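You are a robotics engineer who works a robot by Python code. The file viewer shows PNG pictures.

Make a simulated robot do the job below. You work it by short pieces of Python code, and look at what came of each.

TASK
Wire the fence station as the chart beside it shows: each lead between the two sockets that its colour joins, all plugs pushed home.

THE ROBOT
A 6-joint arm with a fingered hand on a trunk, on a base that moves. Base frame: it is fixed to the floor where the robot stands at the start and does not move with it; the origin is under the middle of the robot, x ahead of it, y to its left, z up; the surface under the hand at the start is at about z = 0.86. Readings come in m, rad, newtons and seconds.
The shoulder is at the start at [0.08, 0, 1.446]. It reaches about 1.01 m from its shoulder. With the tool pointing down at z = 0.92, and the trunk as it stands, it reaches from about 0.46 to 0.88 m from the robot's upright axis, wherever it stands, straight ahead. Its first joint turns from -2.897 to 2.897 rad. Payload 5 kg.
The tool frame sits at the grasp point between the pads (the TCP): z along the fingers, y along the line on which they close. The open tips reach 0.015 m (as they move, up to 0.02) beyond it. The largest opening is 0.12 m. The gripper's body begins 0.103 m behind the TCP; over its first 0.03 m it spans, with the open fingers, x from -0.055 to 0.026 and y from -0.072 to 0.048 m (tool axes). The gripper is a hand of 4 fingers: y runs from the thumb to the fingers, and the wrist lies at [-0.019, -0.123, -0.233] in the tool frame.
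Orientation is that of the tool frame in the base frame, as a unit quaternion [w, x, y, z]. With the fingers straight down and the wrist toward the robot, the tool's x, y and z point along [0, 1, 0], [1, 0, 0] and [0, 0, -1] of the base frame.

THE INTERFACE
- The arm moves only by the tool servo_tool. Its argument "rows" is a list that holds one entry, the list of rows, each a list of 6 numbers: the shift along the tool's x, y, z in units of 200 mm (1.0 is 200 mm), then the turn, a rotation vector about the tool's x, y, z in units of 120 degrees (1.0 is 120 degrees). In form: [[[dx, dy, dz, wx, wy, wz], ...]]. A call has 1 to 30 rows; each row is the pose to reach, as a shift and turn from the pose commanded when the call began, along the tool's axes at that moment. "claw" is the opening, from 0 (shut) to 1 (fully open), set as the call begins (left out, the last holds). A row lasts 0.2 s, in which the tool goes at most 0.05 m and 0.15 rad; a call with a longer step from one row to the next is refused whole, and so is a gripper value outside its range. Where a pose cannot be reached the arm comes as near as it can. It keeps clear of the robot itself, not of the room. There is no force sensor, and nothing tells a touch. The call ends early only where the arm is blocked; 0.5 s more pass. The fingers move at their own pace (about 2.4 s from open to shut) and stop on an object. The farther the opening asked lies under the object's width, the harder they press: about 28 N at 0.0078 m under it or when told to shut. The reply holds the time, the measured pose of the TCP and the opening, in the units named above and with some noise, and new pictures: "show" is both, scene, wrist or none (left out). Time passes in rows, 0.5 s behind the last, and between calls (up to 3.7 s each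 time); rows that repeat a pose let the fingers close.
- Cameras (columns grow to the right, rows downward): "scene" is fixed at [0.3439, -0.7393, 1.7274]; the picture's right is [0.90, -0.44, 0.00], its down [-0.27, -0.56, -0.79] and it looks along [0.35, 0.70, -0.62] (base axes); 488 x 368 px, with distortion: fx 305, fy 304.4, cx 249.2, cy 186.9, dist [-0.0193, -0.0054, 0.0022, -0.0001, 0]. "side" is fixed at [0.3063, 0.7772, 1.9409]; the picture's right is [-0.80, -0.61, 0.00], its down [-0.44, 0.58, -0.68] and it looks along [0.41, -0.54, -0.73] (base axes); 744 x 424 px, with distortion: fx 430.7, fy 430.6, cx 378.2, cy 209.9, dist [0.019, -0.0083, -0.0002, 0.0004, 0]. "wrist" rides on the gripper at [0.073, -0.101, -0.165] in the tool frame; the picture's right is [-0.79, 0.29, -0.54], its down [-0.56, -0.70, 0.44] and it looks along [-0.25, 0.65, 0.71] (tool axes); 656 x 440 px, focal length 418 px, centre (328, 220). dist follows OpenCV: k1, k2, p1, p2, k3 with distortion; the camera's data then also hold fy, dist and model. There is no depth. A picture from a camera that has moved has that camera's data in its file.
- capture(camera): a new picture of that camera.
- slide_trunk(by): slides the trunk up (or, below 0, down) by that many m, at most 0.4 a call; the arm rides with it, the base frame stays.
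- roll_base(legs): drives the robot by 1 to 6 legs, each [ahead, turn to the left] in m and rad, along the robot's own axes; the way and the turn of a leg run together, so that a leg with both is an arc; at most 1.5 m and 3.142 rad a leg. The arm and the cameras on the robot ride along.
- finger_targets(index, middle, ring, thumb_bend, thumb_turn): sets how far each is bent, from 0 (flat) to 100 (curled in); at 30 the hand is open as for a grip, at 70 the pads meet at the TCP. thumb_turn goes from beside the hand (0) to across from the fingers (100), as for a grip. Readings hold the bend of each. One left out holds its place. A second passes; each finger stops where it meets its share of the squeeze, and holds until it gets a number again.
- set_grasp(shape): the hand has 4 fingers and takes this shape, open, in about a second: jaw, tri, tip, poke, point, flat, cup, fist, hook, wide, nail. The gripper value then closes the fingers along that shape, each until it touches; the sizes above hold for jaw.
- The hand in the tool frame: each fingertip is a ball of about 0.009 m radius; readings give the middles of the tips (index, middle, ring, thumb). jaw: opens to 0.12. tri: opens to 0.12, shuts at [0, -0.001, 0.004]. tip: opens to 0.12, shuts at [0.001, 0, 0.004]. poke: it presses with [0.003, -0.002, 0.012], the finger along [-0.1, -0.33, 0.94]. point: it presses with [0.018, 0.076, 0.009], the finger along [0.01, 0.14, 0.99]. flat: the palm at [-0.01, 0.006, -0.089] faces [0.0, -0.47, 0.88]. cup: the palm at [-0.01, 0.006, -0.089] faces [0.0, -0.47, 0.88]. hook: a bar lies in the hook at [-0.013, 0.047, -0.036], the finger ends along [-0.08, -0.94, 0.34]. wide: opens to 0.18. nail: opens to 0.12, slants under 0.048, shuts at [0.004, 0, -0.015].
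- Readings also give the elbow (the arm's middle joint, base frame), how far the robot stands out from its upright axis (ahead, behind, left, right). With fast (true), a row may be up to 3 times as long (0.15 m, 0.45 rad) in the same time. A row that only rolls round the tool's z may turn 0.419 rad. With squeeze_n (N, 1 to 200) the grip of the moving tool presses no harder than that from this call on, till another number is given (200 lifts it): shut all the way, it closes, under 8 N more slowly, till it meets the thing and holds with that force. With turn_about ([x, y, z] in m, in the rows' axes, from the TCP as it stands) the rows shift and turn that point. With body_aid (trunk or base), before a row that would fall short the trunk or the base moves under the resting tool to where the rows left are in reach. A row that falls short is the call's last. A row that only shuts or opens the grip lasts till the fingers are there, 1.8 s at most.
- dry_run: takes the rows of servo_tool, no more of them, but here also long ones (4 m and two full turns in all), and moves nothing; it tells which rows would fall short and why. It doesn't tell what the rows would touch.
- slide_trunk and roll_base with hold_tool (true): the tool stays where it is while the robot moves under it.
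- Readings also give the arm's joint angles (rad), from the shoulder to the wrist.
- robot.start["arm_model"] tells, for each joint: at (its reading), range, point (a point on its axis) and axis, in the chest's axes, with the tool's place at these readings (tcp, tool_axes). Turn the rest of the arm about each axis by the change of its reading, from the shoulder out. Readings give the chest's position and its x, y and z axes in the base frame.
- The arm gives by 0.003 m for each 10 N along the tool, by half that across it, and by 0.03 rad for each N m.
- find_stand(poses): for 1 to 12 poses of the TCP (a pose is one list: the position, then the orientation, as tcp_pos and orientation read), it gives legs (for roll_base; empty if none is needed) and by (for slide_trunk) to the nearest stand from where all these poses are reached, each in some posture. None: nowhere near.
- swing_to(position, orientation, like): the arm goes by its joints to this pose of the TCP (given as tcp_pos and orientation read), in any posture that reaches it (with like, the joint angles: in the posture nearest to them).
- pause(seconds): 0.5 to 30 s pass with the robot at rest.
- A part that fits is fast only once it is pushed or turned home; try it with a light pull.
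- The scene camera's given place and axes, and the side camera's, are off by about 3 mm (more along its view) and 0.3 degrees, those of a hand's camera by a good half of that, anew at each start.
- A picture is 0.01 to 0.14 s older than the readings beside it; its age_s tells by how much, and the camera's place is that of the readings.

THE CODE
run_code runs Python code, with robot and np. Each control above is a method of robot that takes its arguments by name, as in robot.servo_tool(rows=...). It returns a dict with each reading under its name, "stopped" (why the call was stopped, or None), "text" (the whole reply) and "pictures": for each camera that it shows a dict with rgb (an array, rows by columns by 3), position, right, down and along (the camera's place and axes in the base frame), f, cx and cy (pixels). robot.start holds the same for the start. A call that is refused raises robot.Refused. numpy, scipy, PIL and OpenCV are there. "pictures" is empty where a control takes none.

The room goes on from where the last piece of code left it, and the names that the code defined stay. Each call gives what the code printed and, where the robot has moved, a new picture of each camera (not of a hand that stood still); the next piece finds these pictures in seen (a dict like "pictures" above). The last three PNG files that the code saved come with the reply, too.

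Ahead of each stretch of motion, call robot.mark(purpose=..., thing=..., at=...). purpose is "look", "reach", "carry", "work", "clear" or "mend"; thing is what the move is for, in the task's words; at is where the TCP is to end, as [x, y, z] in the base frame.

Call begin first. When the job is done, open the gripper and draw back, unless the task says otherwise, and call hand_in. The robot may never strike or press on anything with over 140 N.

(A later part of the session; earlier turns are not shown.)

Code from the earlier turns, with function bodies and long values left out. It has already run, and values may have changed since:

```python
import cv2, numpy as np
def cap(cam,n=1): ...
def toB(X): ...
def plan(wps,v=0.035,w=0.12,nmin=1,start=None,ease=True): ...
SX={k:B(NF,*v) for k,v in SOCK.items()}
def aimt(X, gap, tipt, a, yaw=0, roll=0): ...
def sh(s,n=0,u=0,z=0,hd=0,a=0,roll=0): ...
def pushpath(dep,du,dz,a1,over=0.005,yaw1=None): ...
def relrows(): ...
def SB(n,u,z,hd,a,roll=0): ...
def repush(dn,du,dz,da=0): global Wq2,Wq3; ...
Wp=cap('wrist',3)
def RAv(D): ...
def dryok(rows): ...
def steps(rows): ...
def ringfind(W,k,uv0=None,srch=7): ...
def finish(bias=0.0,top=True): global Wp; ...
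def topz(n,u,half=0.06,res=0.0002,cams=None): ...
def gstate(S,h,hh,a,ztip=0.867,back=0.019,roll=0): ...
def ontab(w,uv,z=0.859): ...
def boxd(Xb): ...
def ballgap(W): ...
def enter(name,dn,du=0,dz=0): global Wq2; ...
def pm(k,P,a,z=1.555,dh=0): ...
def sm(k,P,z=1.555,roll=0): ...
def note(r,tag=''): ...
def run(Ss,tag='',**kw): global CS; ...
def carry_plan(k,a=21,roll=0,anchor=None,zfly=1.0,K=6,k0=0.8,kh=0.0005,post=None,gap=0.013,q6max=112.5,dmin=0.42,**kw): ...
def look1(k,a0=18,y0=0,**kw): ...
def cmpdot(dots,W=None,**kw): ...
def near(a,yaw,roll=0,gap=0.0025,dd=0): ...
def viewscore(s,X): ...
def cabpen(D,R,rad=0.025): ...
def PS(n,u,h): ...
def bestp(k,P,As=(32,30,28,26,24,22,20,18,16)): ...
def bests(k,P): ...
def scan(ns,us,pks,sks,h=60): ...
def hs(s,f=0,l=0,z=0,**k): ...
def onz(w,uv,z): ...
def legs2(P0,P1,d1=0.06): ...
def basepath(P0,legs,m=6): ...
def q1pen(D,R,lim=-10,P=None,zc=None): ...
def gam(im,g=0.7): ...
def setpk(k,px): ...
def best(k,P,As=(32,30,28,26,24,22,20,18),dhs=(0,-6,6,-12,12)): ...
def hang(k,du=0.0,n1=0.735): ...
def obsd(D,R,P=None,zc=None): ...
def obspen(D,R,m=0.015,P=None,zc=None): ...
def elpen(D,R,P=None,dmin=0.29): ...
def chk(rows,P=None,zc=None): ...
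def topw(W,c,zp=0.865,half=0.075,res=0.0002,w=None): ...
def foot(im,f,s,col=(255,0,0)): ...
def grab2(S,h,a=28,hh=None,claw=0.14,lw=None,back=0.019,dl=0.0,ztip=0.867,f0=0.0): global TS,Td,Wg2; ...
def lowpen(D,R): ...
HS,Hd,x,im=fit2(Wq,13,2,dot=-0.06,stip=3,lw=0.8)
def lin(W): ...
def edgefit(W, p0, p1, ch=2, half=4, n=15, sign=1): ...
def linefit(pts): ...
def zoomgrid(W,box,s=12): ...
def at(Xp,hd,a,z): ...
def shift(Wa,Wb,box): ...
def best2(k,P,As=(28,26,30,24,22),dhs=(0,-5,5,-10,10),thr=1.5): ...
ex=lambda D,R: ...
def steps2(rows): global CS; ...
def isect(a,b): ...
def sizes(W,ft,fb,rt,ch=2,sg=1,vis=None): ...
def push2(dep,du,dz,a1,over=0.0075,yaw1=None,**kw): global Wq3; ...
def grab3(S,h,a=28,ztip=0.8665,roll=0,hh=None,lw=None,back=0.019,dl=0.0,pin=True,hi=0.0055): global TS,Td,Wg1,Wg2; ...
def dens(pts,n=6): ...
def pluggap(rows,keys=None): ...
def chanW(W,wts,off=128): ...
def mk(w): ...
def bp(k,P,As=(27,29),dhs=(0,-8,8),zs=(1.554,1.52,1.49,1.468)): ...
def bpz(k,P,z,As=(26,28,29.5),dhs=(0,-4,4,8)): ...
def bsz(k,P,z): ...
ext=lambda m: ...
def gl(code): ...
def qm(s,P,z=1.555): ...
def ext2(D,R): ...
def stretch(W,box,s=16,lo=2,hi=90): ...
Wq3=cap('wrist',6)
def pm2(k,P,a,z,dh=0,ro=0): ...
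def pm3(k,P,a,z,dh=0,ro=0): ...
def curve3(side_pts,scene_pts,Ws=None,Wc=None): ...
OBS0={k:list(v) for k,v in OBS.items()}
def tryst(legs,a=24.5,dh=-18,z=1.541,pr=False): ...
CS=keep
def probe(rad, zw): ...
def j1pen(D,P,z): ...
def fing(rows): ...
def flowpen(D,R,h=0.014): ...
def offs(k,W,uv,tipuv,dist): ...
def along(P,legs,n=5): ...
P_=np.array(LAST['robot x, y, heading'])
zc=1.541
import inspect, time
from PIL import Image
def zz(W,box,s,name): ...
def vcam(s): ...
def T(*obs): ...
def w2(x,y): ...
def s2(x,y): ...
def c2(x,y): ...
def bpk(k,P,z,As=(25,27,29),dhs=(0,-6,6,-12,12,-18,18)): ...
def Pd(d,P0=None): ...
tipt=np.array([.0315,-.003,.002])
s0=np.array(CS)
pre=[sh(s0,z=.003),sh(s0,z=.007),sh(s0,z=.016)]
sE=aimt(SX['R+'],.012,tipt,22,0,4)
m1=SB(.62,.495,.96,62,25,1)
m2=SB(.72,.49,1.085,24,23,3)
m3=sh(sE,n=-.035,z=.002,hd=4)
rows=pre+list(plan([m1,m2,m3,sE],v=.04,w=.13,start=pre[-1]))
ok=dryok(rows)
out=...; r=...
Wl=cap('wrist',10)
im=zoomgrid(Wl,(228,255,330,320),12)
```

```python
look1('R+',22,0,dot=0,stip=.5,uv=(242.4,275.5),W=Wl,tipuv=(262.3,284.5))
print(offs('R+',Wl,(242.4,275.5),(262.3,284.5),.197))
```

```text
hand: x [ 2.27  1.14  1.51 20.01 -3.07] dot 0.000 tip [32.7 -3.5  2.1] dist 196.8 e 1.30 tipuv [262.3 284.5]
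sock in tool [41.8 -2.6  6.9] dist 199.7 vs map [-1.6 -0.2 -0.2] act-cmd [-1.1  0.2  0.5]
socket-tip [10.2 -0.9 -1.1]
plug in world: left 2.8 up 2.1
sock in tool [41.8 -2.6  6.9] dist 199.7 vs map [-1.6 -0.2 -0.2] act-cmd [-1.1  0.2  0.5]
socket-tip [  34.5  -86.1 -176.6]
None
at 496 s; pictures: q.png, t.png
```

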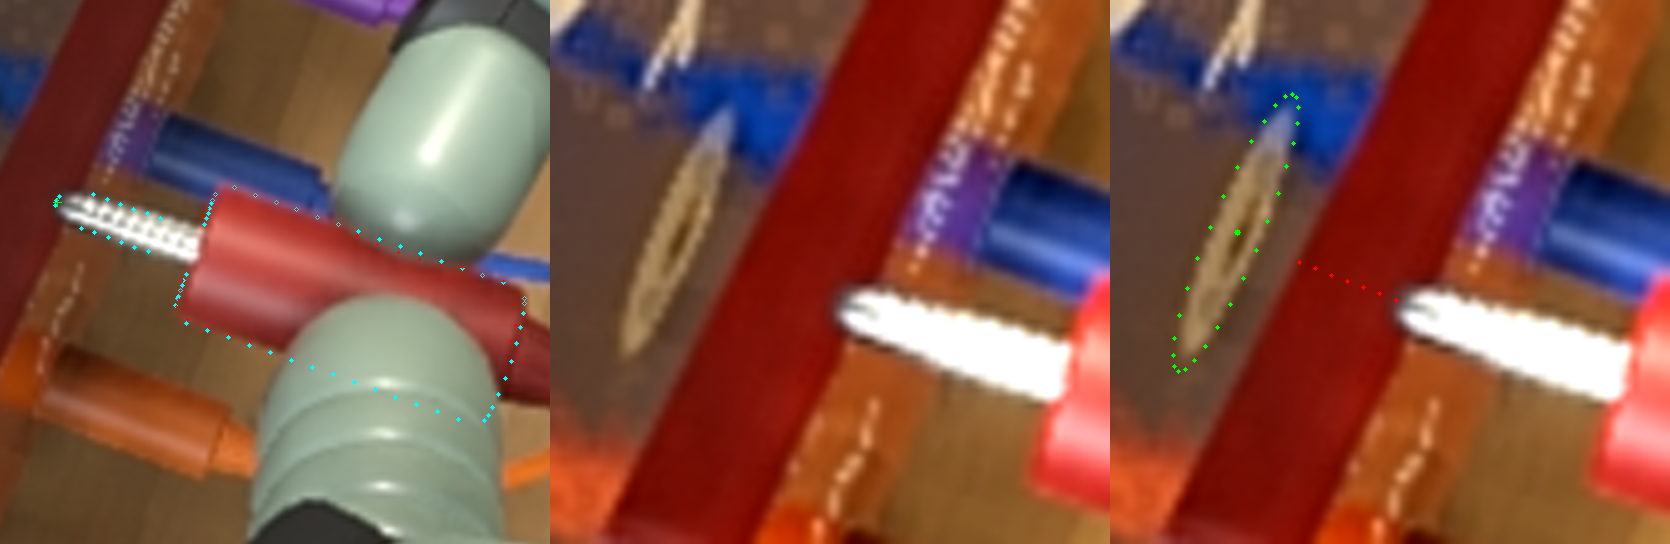

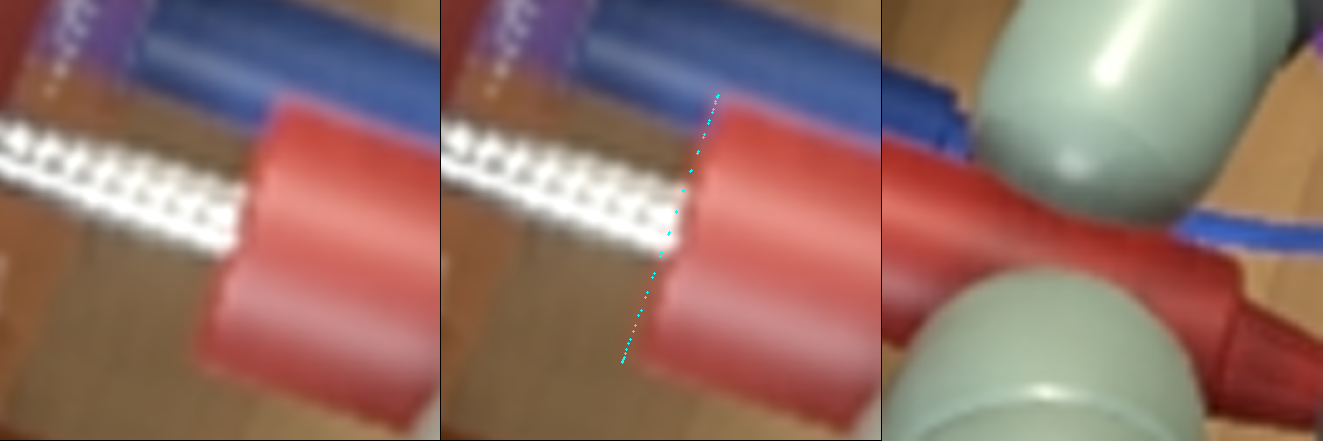

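```python
import dis,io
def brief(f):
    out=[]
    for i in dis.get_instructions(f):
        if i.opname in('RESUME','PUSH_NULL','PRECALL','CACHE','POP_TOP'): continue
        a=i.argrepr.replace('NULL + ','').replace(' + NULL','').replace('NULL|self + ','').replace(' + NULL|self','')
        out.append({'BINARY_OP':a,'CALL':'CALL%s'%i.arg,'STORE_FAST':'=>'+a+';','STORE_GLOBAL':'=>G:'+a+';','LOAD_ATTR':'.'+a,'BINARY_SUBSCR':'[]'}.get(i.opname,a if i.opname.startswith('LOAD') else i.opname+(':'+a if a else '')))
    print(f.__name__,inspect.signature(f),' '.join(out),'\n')
for f in (near,aimt,enter,push2,pushpath,finish,repush,relrows,cmpdot): brief(f)
```

```text
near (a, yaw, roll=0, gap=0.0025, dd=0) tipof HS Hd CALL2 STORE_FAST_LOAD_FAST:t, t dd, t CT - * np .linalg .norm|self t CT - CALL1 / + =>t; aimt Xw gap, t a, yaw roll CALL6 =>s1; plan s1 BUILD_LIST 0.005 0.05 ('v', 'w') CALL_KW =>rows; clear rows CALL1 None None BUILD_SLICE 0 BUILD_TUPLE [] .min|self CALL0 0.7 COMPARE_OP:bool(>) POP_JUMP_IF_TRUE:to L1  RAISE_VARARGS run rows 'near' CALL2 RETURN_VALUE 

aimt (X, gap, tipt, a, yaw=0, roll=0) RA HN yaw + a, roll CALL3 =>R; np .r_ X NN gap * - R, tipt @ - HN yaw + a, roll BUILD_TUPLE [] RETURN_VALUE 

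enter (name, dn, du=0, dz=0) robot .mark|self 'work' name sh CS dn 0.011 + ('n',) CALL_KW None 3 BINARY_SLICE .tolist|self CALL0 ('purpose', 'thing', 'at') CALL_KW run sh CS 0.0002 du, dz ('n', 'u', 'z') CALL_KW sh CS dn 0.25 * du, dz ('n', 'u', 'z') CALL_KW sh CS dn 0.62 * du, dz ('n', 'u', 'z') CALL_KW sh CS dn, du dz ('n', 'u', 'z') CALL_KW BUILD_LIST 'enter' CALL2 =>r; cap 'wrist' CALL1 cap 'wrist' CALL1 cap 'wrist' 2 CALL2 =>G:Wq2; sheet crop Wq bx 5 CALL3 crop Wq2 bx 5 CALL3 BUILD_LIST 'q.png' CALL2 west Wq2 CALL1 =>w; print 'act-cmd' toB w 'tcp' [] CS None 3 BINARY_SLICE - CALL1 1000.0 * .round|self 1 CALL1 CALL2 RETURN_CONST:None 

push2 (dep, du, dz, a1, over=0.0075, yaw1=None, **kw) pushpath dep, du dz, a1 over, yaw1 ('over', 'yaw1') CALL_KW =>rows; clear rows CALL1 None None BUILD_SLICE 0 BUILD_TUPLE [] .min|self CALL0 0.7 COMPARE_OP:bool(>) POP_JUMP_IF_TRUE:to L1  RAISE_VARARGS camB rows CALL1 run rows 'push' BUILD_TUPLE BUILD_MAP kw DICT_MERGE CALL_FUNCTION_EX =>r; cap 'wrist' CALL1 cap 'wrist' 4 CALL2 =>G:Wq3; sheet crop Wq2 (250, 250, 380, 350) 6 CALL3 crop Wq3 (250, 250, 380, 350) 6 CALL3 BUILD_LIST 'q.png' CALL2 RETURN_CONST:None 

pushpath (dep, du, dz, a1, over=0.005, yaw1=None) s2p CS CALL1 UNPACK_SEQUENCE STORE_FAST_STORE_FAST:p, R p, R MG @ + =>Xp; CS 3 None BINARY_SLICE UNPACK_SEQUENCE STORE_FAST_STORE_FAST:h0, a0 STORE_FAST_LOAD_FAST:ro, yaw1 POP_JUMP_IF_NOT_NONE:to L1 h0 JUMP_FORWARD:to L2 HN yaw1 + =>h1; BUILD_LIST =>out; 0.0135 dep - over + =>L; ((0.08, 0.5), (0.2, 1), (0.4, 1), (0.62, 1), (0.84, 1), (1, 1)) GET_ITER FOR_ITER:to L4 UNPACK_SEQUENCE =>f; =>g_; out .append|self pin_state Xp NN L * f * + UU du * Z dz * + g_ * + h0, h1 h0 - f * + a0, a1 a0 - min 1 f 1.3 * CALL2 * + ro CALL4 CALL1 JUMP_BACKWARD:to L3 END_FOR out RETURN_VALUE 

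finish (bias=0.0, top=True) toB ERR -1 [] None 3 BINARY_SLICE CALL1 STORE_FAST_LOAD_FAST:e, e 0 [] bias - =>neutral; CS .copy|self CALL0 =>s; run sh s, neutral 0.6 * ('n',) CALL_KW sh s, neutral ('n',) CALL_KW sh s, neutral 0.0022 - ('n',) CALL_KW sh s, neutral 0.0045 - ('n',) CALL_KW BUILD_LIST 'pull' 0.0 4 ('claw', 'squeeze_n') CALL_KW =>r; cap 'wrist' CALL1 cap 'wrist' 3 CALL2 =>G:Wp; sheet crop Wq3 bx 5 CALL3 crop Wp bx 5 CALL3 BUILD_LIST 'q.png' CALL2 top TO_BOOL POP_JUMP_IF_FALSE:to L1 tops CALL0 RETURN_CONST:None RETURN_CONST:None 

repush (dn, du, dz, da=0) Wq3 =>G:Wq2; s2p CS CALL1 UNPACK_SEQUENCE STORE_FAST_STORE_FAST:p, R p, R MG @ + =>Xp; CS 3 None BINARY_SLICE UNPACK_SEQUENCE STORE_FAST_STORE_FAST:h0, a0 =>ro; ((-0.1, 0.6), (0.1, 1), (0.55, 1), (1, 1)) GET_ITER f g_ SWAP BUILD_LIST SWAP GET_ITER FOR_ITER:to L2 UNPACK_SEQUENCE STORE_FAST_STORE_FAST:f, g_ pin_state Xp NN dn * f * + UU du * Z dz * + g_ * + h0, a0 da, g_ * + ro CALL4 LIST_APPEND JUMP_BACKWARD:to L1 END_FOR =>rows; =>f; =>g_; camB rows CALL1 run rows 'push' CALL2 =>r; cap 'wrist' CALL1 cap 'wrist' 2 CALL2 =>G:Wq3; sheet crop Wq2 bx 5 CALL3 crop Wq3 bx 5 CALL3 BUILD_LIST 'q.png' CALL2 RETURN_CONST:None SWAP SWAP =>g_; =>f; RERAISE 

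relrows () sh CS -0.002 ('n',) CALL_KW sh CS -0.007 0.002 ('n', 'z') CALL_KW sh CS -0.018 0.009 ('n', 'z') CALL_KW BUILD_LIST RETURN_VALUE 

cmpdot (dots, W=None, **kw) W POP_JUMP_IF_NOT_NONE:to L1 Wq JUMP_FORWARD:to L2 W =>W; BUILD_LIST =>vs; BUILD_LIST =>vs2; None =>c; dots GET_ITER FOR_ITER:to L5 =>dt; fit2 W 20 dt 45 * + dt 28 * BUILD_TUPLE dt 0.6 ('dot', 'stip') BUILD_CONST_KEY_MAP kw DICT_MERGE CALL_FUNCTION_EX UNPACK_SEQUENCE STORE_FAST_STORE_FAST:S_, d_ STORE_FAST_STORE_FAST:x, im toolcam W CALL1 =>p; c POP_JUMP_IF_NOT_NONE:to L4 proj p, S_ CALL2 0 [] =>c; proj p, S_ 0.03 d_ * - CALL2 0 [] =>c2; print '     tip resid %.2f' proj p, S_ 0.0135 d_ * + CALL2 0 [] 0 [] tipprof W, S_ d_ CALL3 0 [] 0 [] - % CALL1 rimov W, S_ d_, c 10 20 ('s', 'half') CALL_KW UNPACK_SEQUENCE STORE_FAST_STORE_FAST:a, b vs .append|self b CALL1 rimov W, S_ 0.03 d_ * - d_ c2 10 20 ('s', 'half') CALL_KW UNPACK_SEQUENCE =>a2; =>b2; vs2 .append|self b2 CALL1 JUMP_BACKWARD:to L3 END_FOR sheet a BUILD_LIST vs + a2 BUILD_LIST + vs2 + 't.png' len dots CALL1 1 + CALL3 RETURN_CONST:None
at 496 s; pictures: none, as the robot has not moved
```

```python
HS0,Hd0=HS.copy(),Hd.copy()
cmpdot([-.04,0,.04,.08],W=Wl)
print(HS0,HS)
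```

```text
hand: x [ 2.2   1.13  1.5  18.04 -4.23] dot -0.040 tip [33.  -4.2  1. ] dist 195.5 e 1.32 tipuv [261.6 283.8]
     tip resid 0.68
hand: x [ 2.3   1.04  1.36 19.94 -3.01] dot 0.000 tip [32.8 -3.6  2. ] dist 196.6 e 1.31 tipuv [261.6 283.7]
     tip resid 0.54
hand: x [ 2.14  1.03  1.32 21.98 -1.88] dot 0.040 tip [32.3 -3.   2.9] dist 197.8 e 1.32 tipuv [261.6 283.6]
     tip resid 1.08
hand: x [ 2.02  0.98  1.21 24.   -0.75] dot 0.080 tip [31.9 -2.4  3.8] dist 198.9 e 1.37 tipuv [261.6 283.6]
     tip resid 1.61
[ 0.0201 -0.0028 -0.0025] [ 0.0201 -0.0028 -0.0025]
at 496 s; pictures: t.png
```

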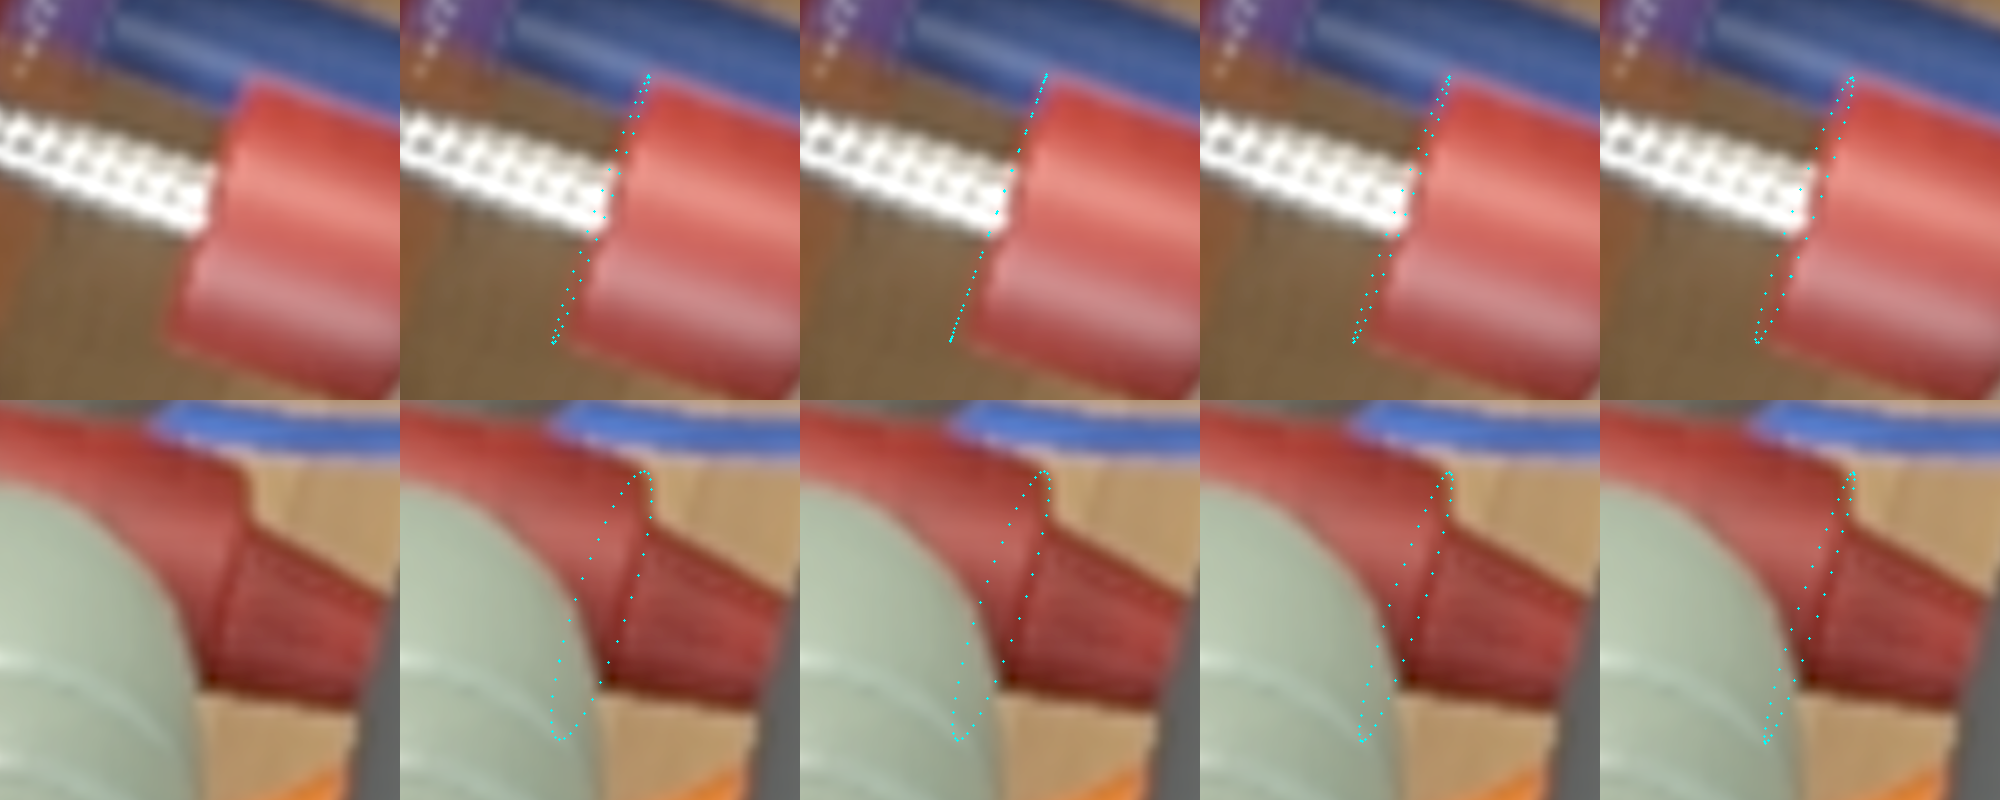

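```python
look1('R+',20,-3,dot=-.015,stip=.5,uv=(242.4,275.5),W=Wl,tipuv=(262.3,284.5))
near(19.5,-3.3,4,gap=.002,dd=.0006)
cap('wrist');Wl=cap('wrist',8)
im=zoomgrid(Wl,(238,255,330,320),13)
if im is not None: (im if isinstance(im,Image.Image) else Image.fromarray(im)).save('a.png')
```

```text
hand: x [ 2.25  1.17  1.57 19.25 -3.51] dot -0.015 tip [32.8 -3.8  1.8] dist 196.4 e 1.28 tipuv [262.3 284.5]
sock in tool [41.8 -2.6  6.9] dist 199.7 vs map [-1.6 -0.2 -0.2] act-cmd [-1.1  0.2  0.5]
socket-tip [10.3 -1.1 -1.5]
plug in world: left 3.2 up 2.9
rows 4 joint margin 16.4(row 0) hand 23 cam 97 wrist 185 | over table hand 299 cam 446 q [ 23.  52.   0.  38. -39. -99. 121.] [ 24.  57.   0.  48. -38. -98. 125.]
near t 496.7 stop None tcpB [0.8525 0.5028 1.119 ] open 0.0029 q [ 24.  56.   0.  39. -38. -98. 125.] chest [0.0966 0.2169 1.541 ]
   errB mm [ 0.  -0.6 -0.3] deg [-0.04 -0.15  0.11] tips [[6.0, 8.7, -14.6], [2.9, -15.4, -16.1]]
at 497 s; pictures: scene, wrist, side, q.png, t.png, a.png
```

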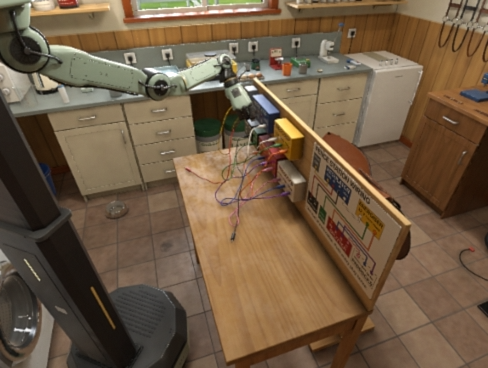

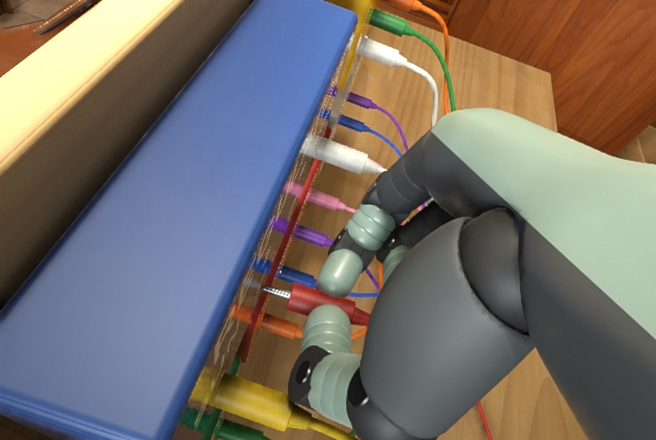

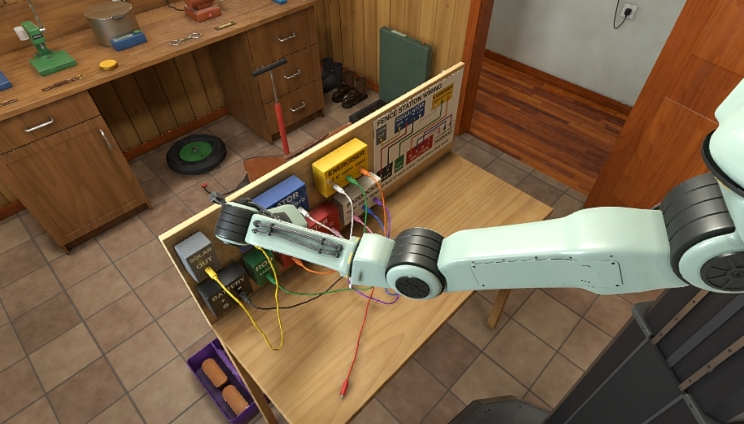

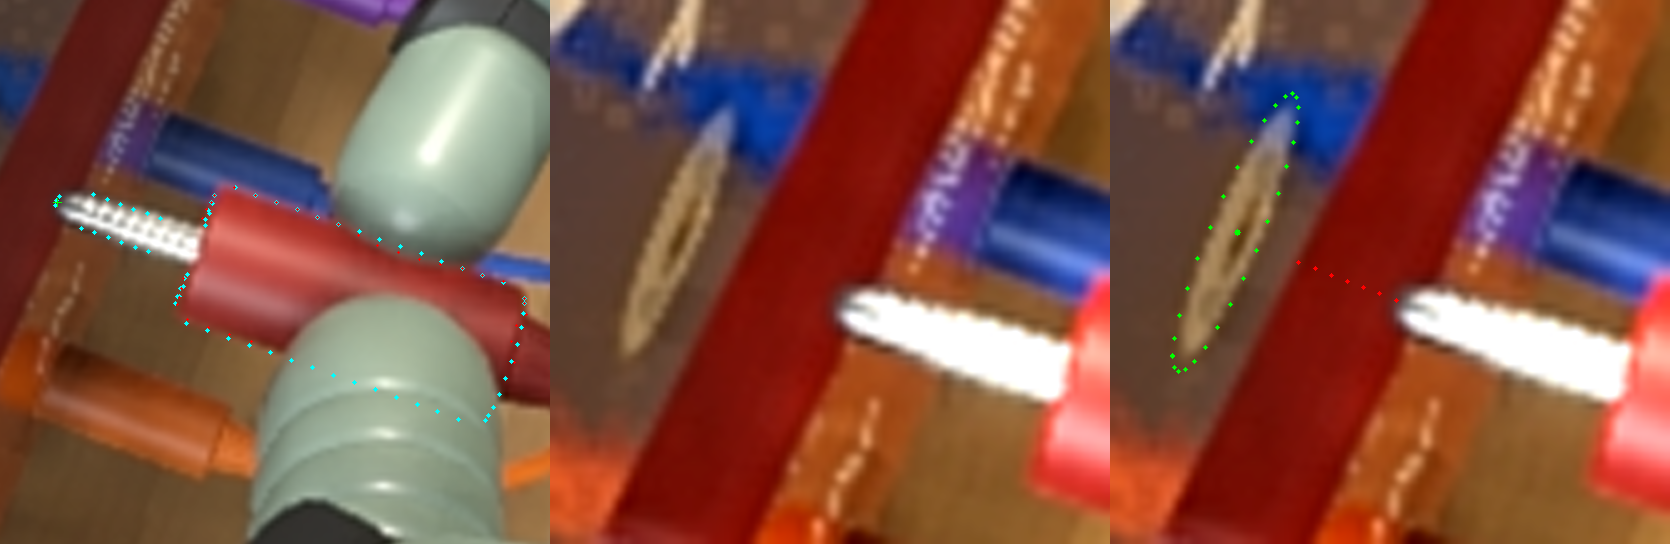

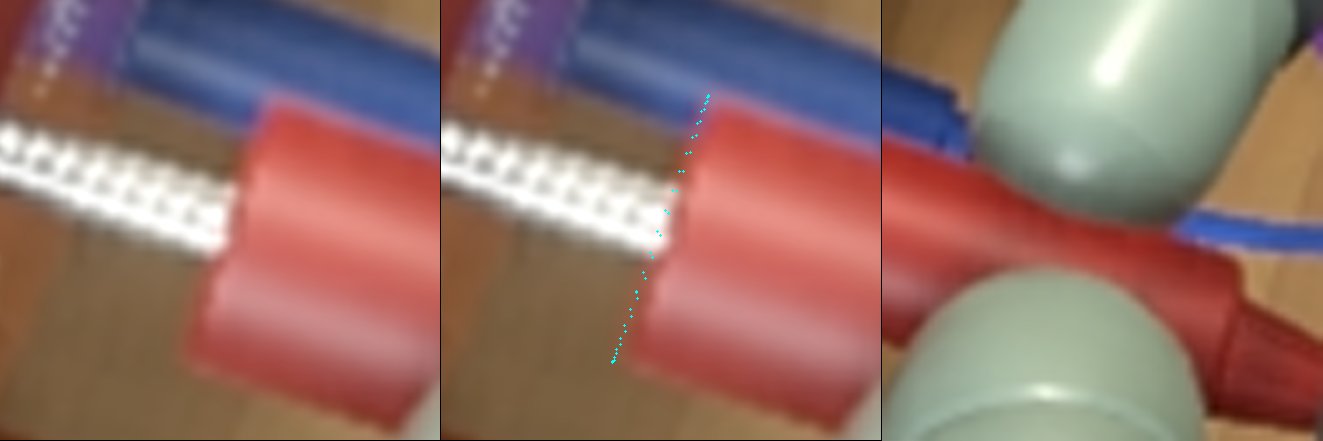

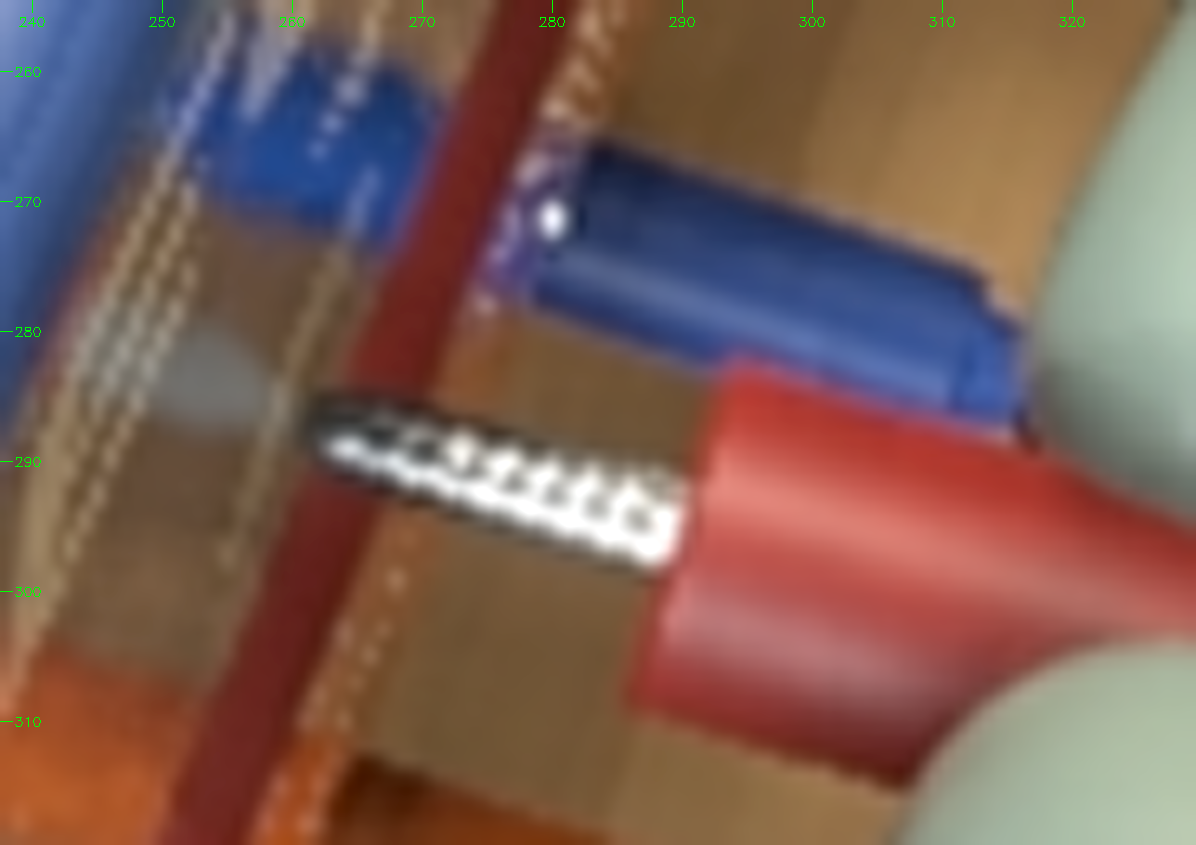

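```python
look1('R+',19.5,-3,dot=-.015,stip=.5,uv=(260.4,283.0),W=Wl,tipuv=(260.6,286.6))
offs('R+',Wl,(260.4,283.0),(260.6,286.6),197)
print(r['text'][-700:])
```

```text
hand: x [ 2.48  1.02  1.95 20.14 -5.18] dot -0.015 tip [32.6 -4.8  2.6] dist 196.6 e 1.31 tipuv [260.6 286.6]
sock in tool [33.8 -3.8  1.8] dist 196.1 vs map [-2.1 -0.2 -0.1] act-cmd [-0.4 -0.1 -0.3]
socket-tip [ 0.8 -1.1  1.1]
plug in world: left 2.0 up -0.2
sock in tool [33.8 -3.8  1.8] dist 196.1 vs map [-2.1 -0.2 -0.1] act-cmd [-0.4 -0.1 -0.3]
socket-tip [ 0.6 -1.   1.5]
time: 495.6
tcp_pos: [0.9021, 0.3892, 1.1194]
orientation: [-0.019, 0.978, -0.073, 0.193]
opening: 0.0028
shape: nail
bend: [75.0, 100.0, 100.0, 48.0, 100.0]
fingertips: [[0.0046, 0.0093, -0.0132], [-0.0126, -0.0035, -0.0692], [-0.0325, -0.0053, -0.0776], [0.0029, -0.0154, -0.0161]]
joint angles: [0.401, 0.876, 0.0, 0.883, -0.688, -1.728, 2.103]
elbow: [0.4959, 0.3844, 1.3099]
joints allow a turn about the tool's z of: [0.524, -4.014]
trunk travel left (down, up): [-0.821, 0.019]
robot x, y, heading: [0.1229, 0.2034, 0.78]
stands out: [0.783, 0.296, 0.338, 0.454]
chest position: [0.1238, 0.2027, 1.5409]
chest axes: [[0.7091, 0.7051, -0.0002], [-0.7051, 0.7091, 0.0002], [0.0002, 0.0, 1.0]]
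at 497 s; pictures: q.png, t.png
```

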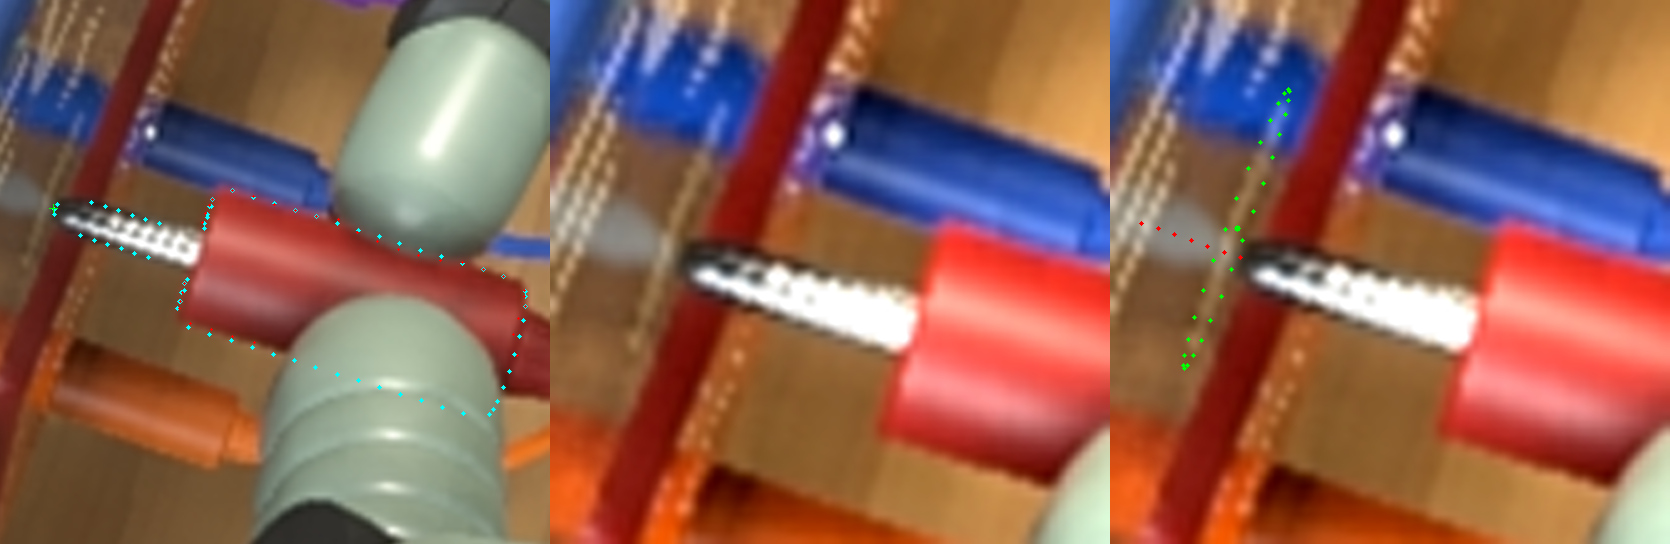

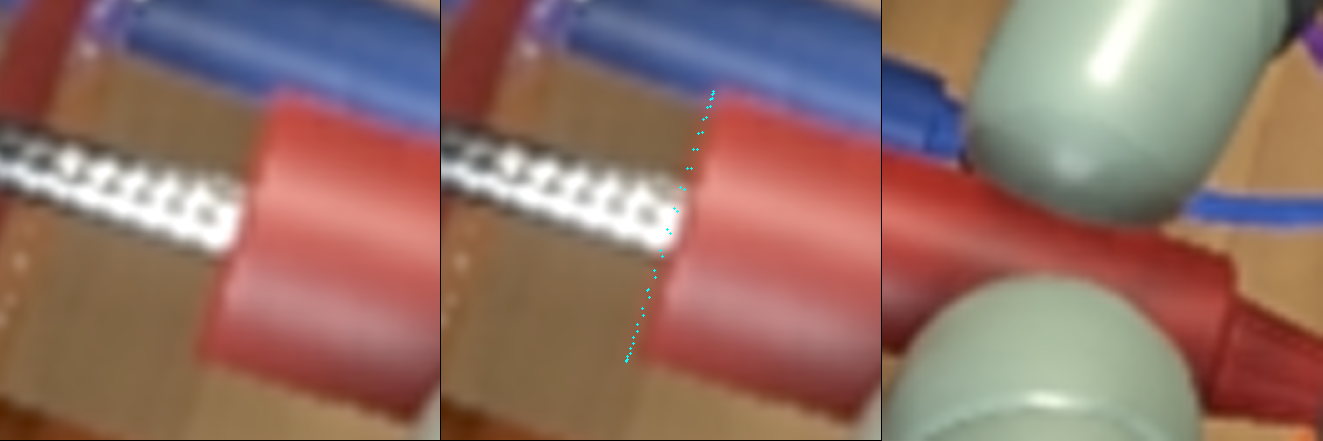

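```python
W2=cap('wrist',6)
print('shift',np.abs(W2['rgb'][280:300,258:292].astype(float)-Wl['rgb'][280:300,258:292].astype(float)).mean())
enter('red lead, first plug',.0037,du=-.0011,dz=.0011)
Wl=cap('wrist',8)
im=zoomgrid(Wl,(238,255,330,320),13)
if im is not None: (im if isinstance(im,Image.Image) else Image.fromarray(im)).save('a.png')
```

```text
shift 3.950980392156863
enter t 497.6 stop None tcpB [0.8556 0.5023 1.1192] open 0.0029 q [ 24.  57.   0.  38. -38. -97. 125.] chest [0.0965 0.2168 1.541 ]
   errB mm [-0.6  0.  -1.2] deg [-0.06 -0.15  0.22] tips [[6.0, 8.7, -14.6], [2.9, -15.4, -16.1]]
act-cmd [-0.6  0.8 -1.2]
at 498 s; pictures: scene, wrist, side, q.png, a.png
```

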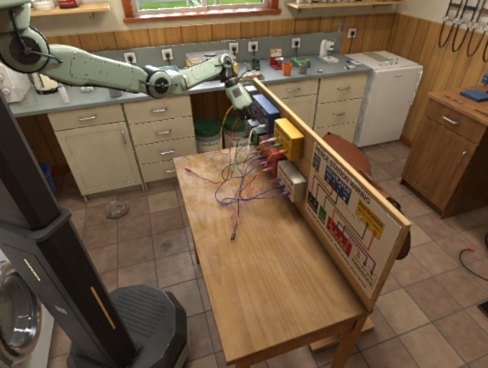

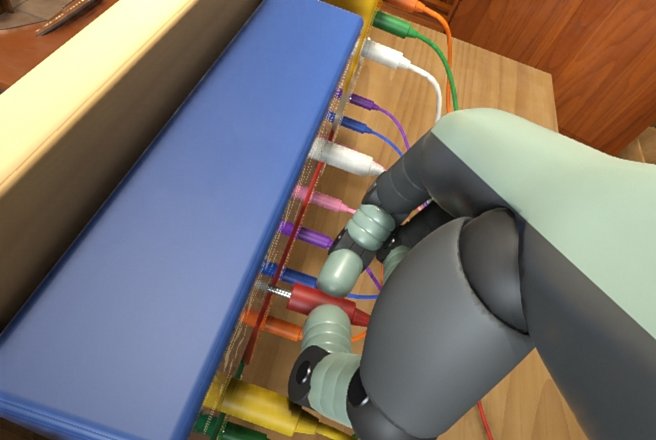

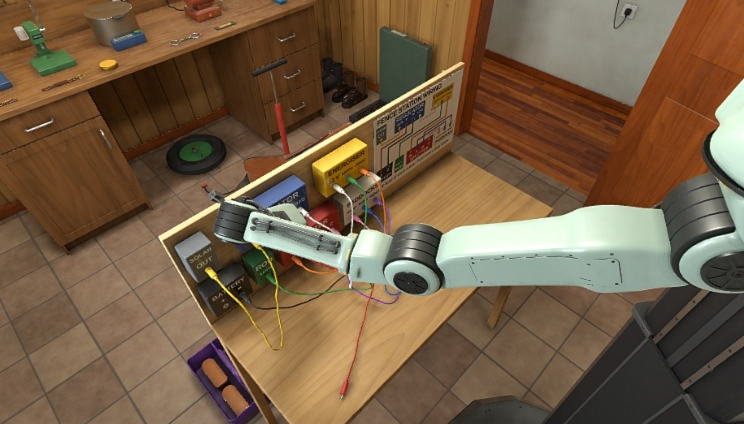

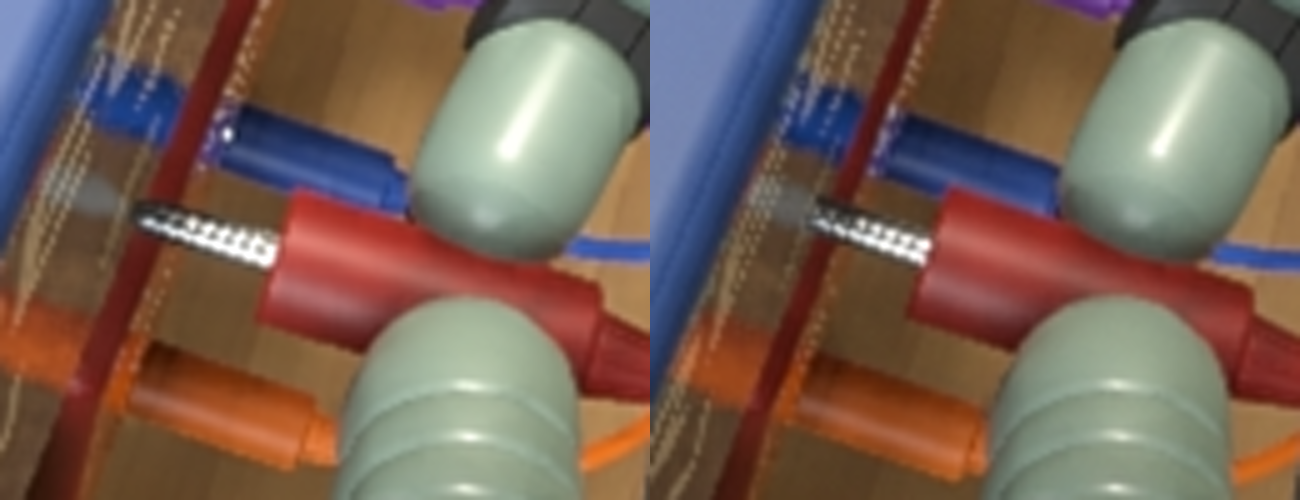

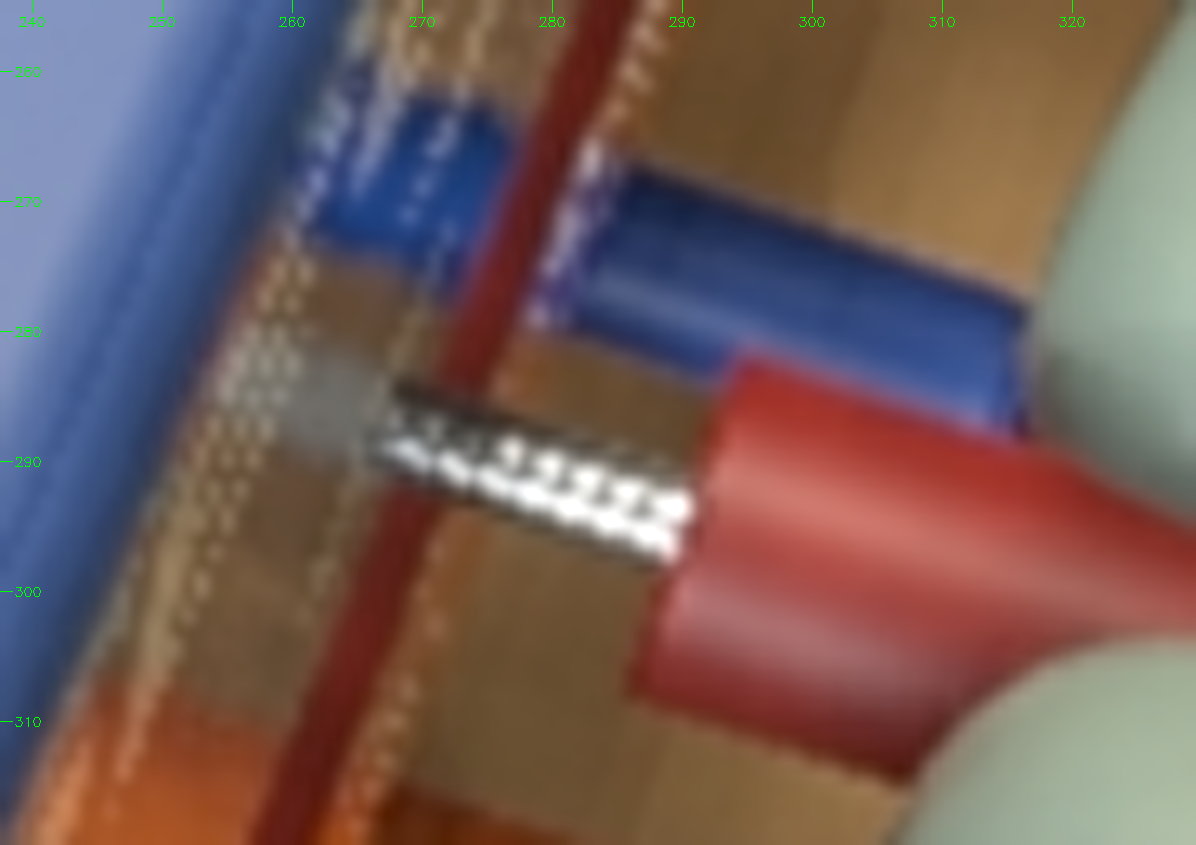

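```python
push2(.002,0,0,23,over=.0115,yaw1=-4,claw=0,squeeze_n=29)
im=zoomgrid(Wq3,(270,255,362,325),13)
if im is not None: (im if isinstance(im,Image.Image) else Image.fromarray(im)).save('a.png')
```

```text
rows 6 joint margin 5.7(row 5) hand 0 cam 89 wrist 171 | over table hand 298 cam 448 q [ 24.  58.   0.  24. -39. -96. 126.] [ 24.  63.   0.  36. -38. -89. 132.]
cam n max 0.889 at [0.8895 0.5888 1.3072]
push t 499.3 stop None tcpB [0.8717 0.504  1.1193] open 0.0027 q [ 24.  62.   0.  26. -39. -91. 131.] chest [0.0926 0.2176 1.5411]
   errB mm [-8.1  1.9 -1.2] deg [-0.1   0.2  -0.07] tips [[6.0, 8.7, -14.6], [-1.0, -13.2, -16.9]]
at 499 s; pictures: scene, wrist, side, q.png, a.png
```

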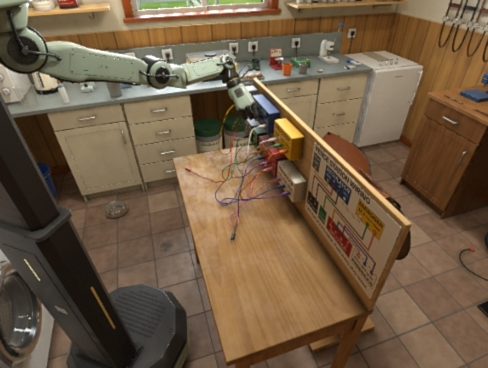

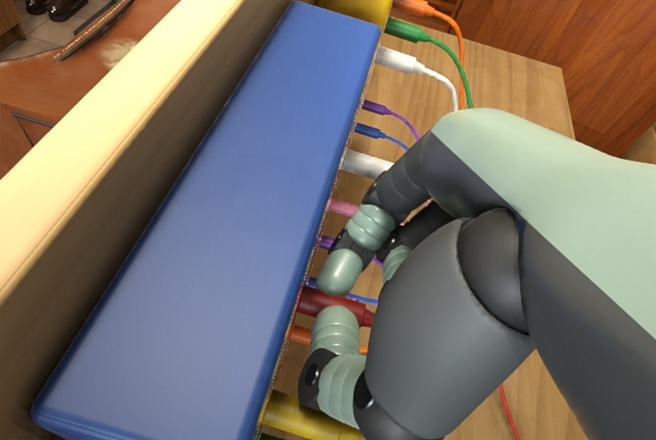

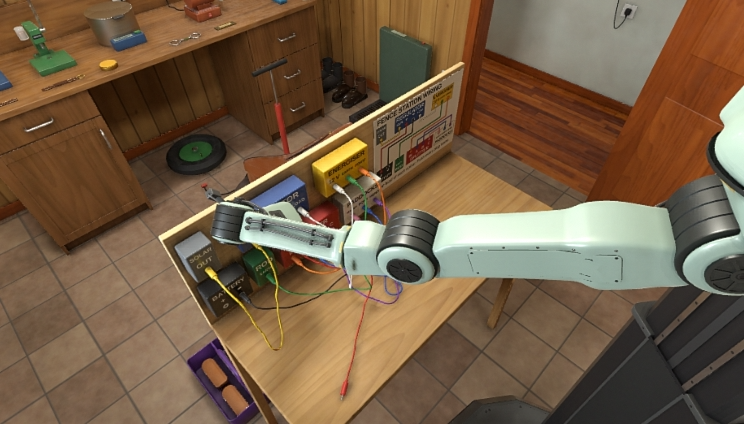

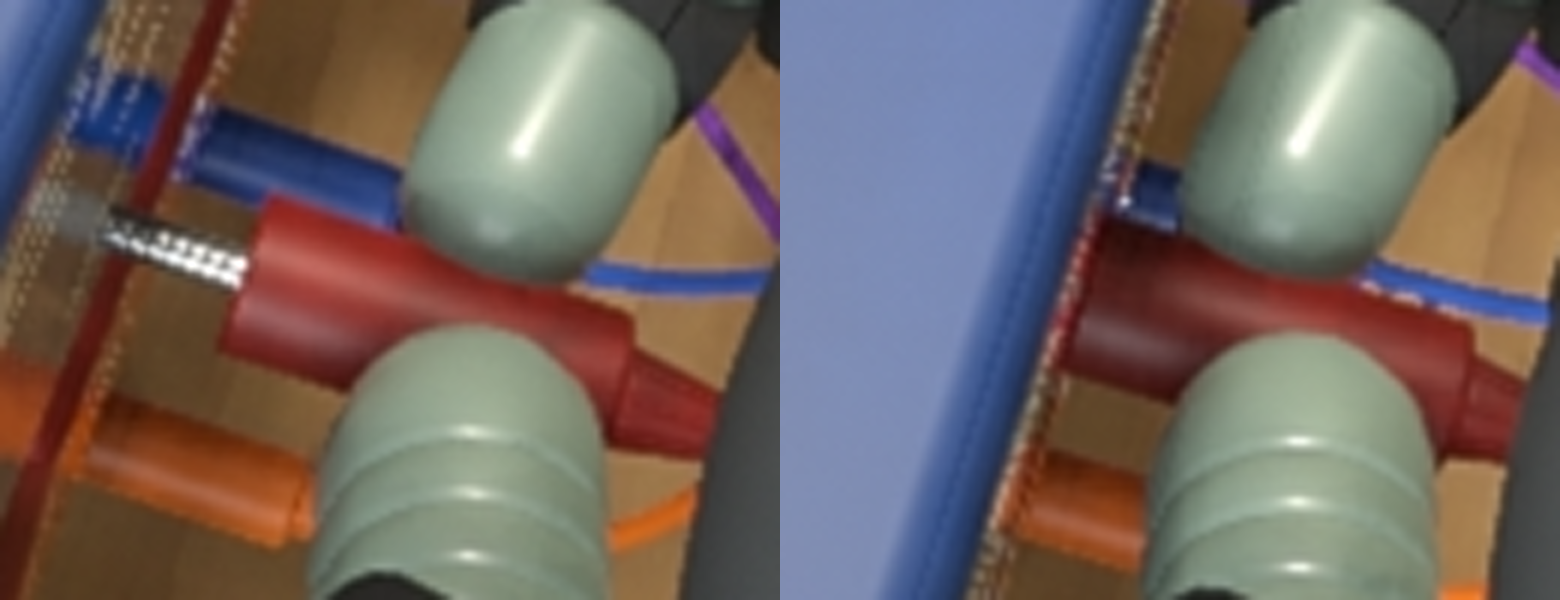

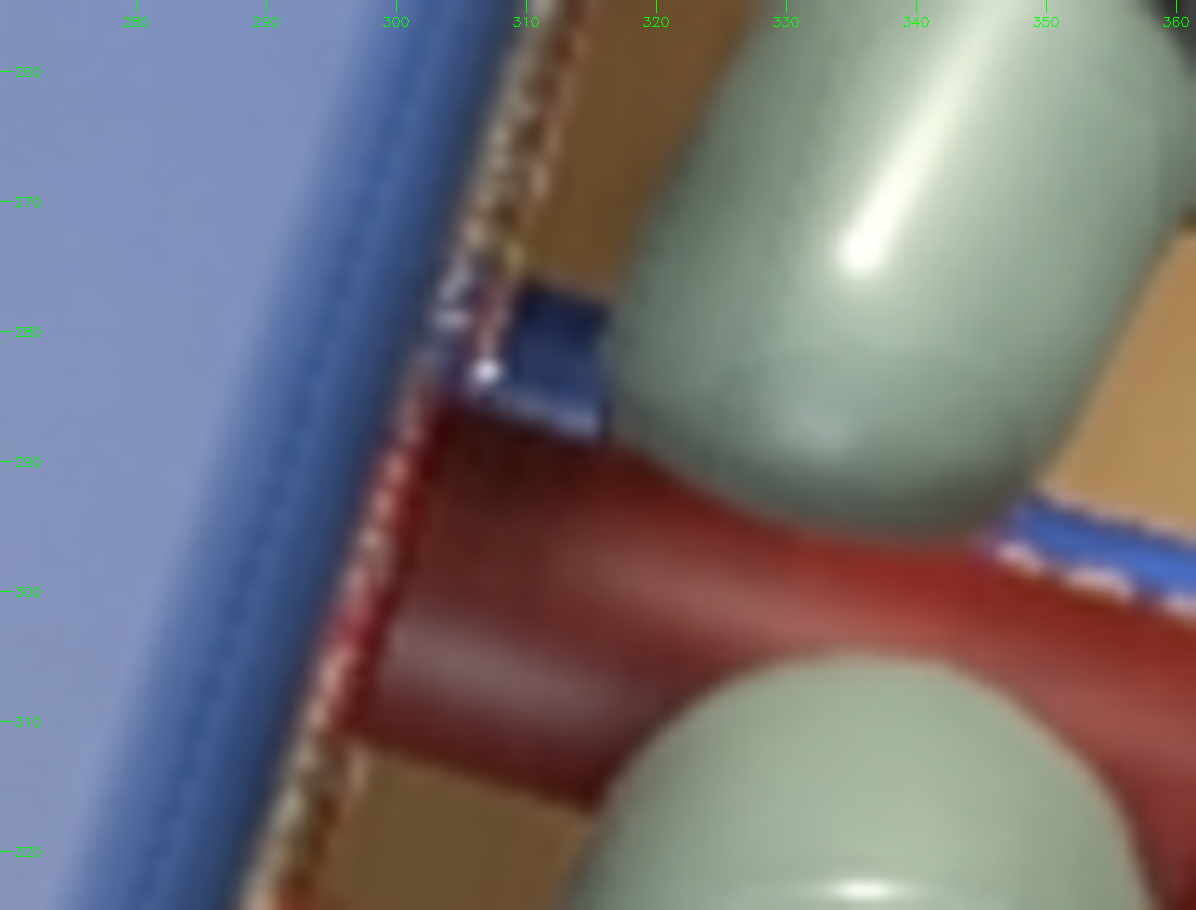

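```python
finish(.0005,top=False)
im=zoomgrid(Wp,(265,255,357,325),13)
if im is not None: (im if isinstance(im,Image.Image) else Image.fromarray(im)).save('a.png')
```

```text
pull t 500.5 stop None tcpB [0.8684 0.5018 1.1219] open 0.0034 q [ 24.  58.   0.  35. -39. -94. 129.] chest [0.0989 0.2171 1.5425]
   errB mm [ 1.8 -0.4  1.4] deg [ 0.03  0.09 -0.16] tips [[6.0, 8.7, -14.6], [1.2, -15.8, -17.0]]
at 500 s; pictures: scene, wrist, side, q.png, a.png
```

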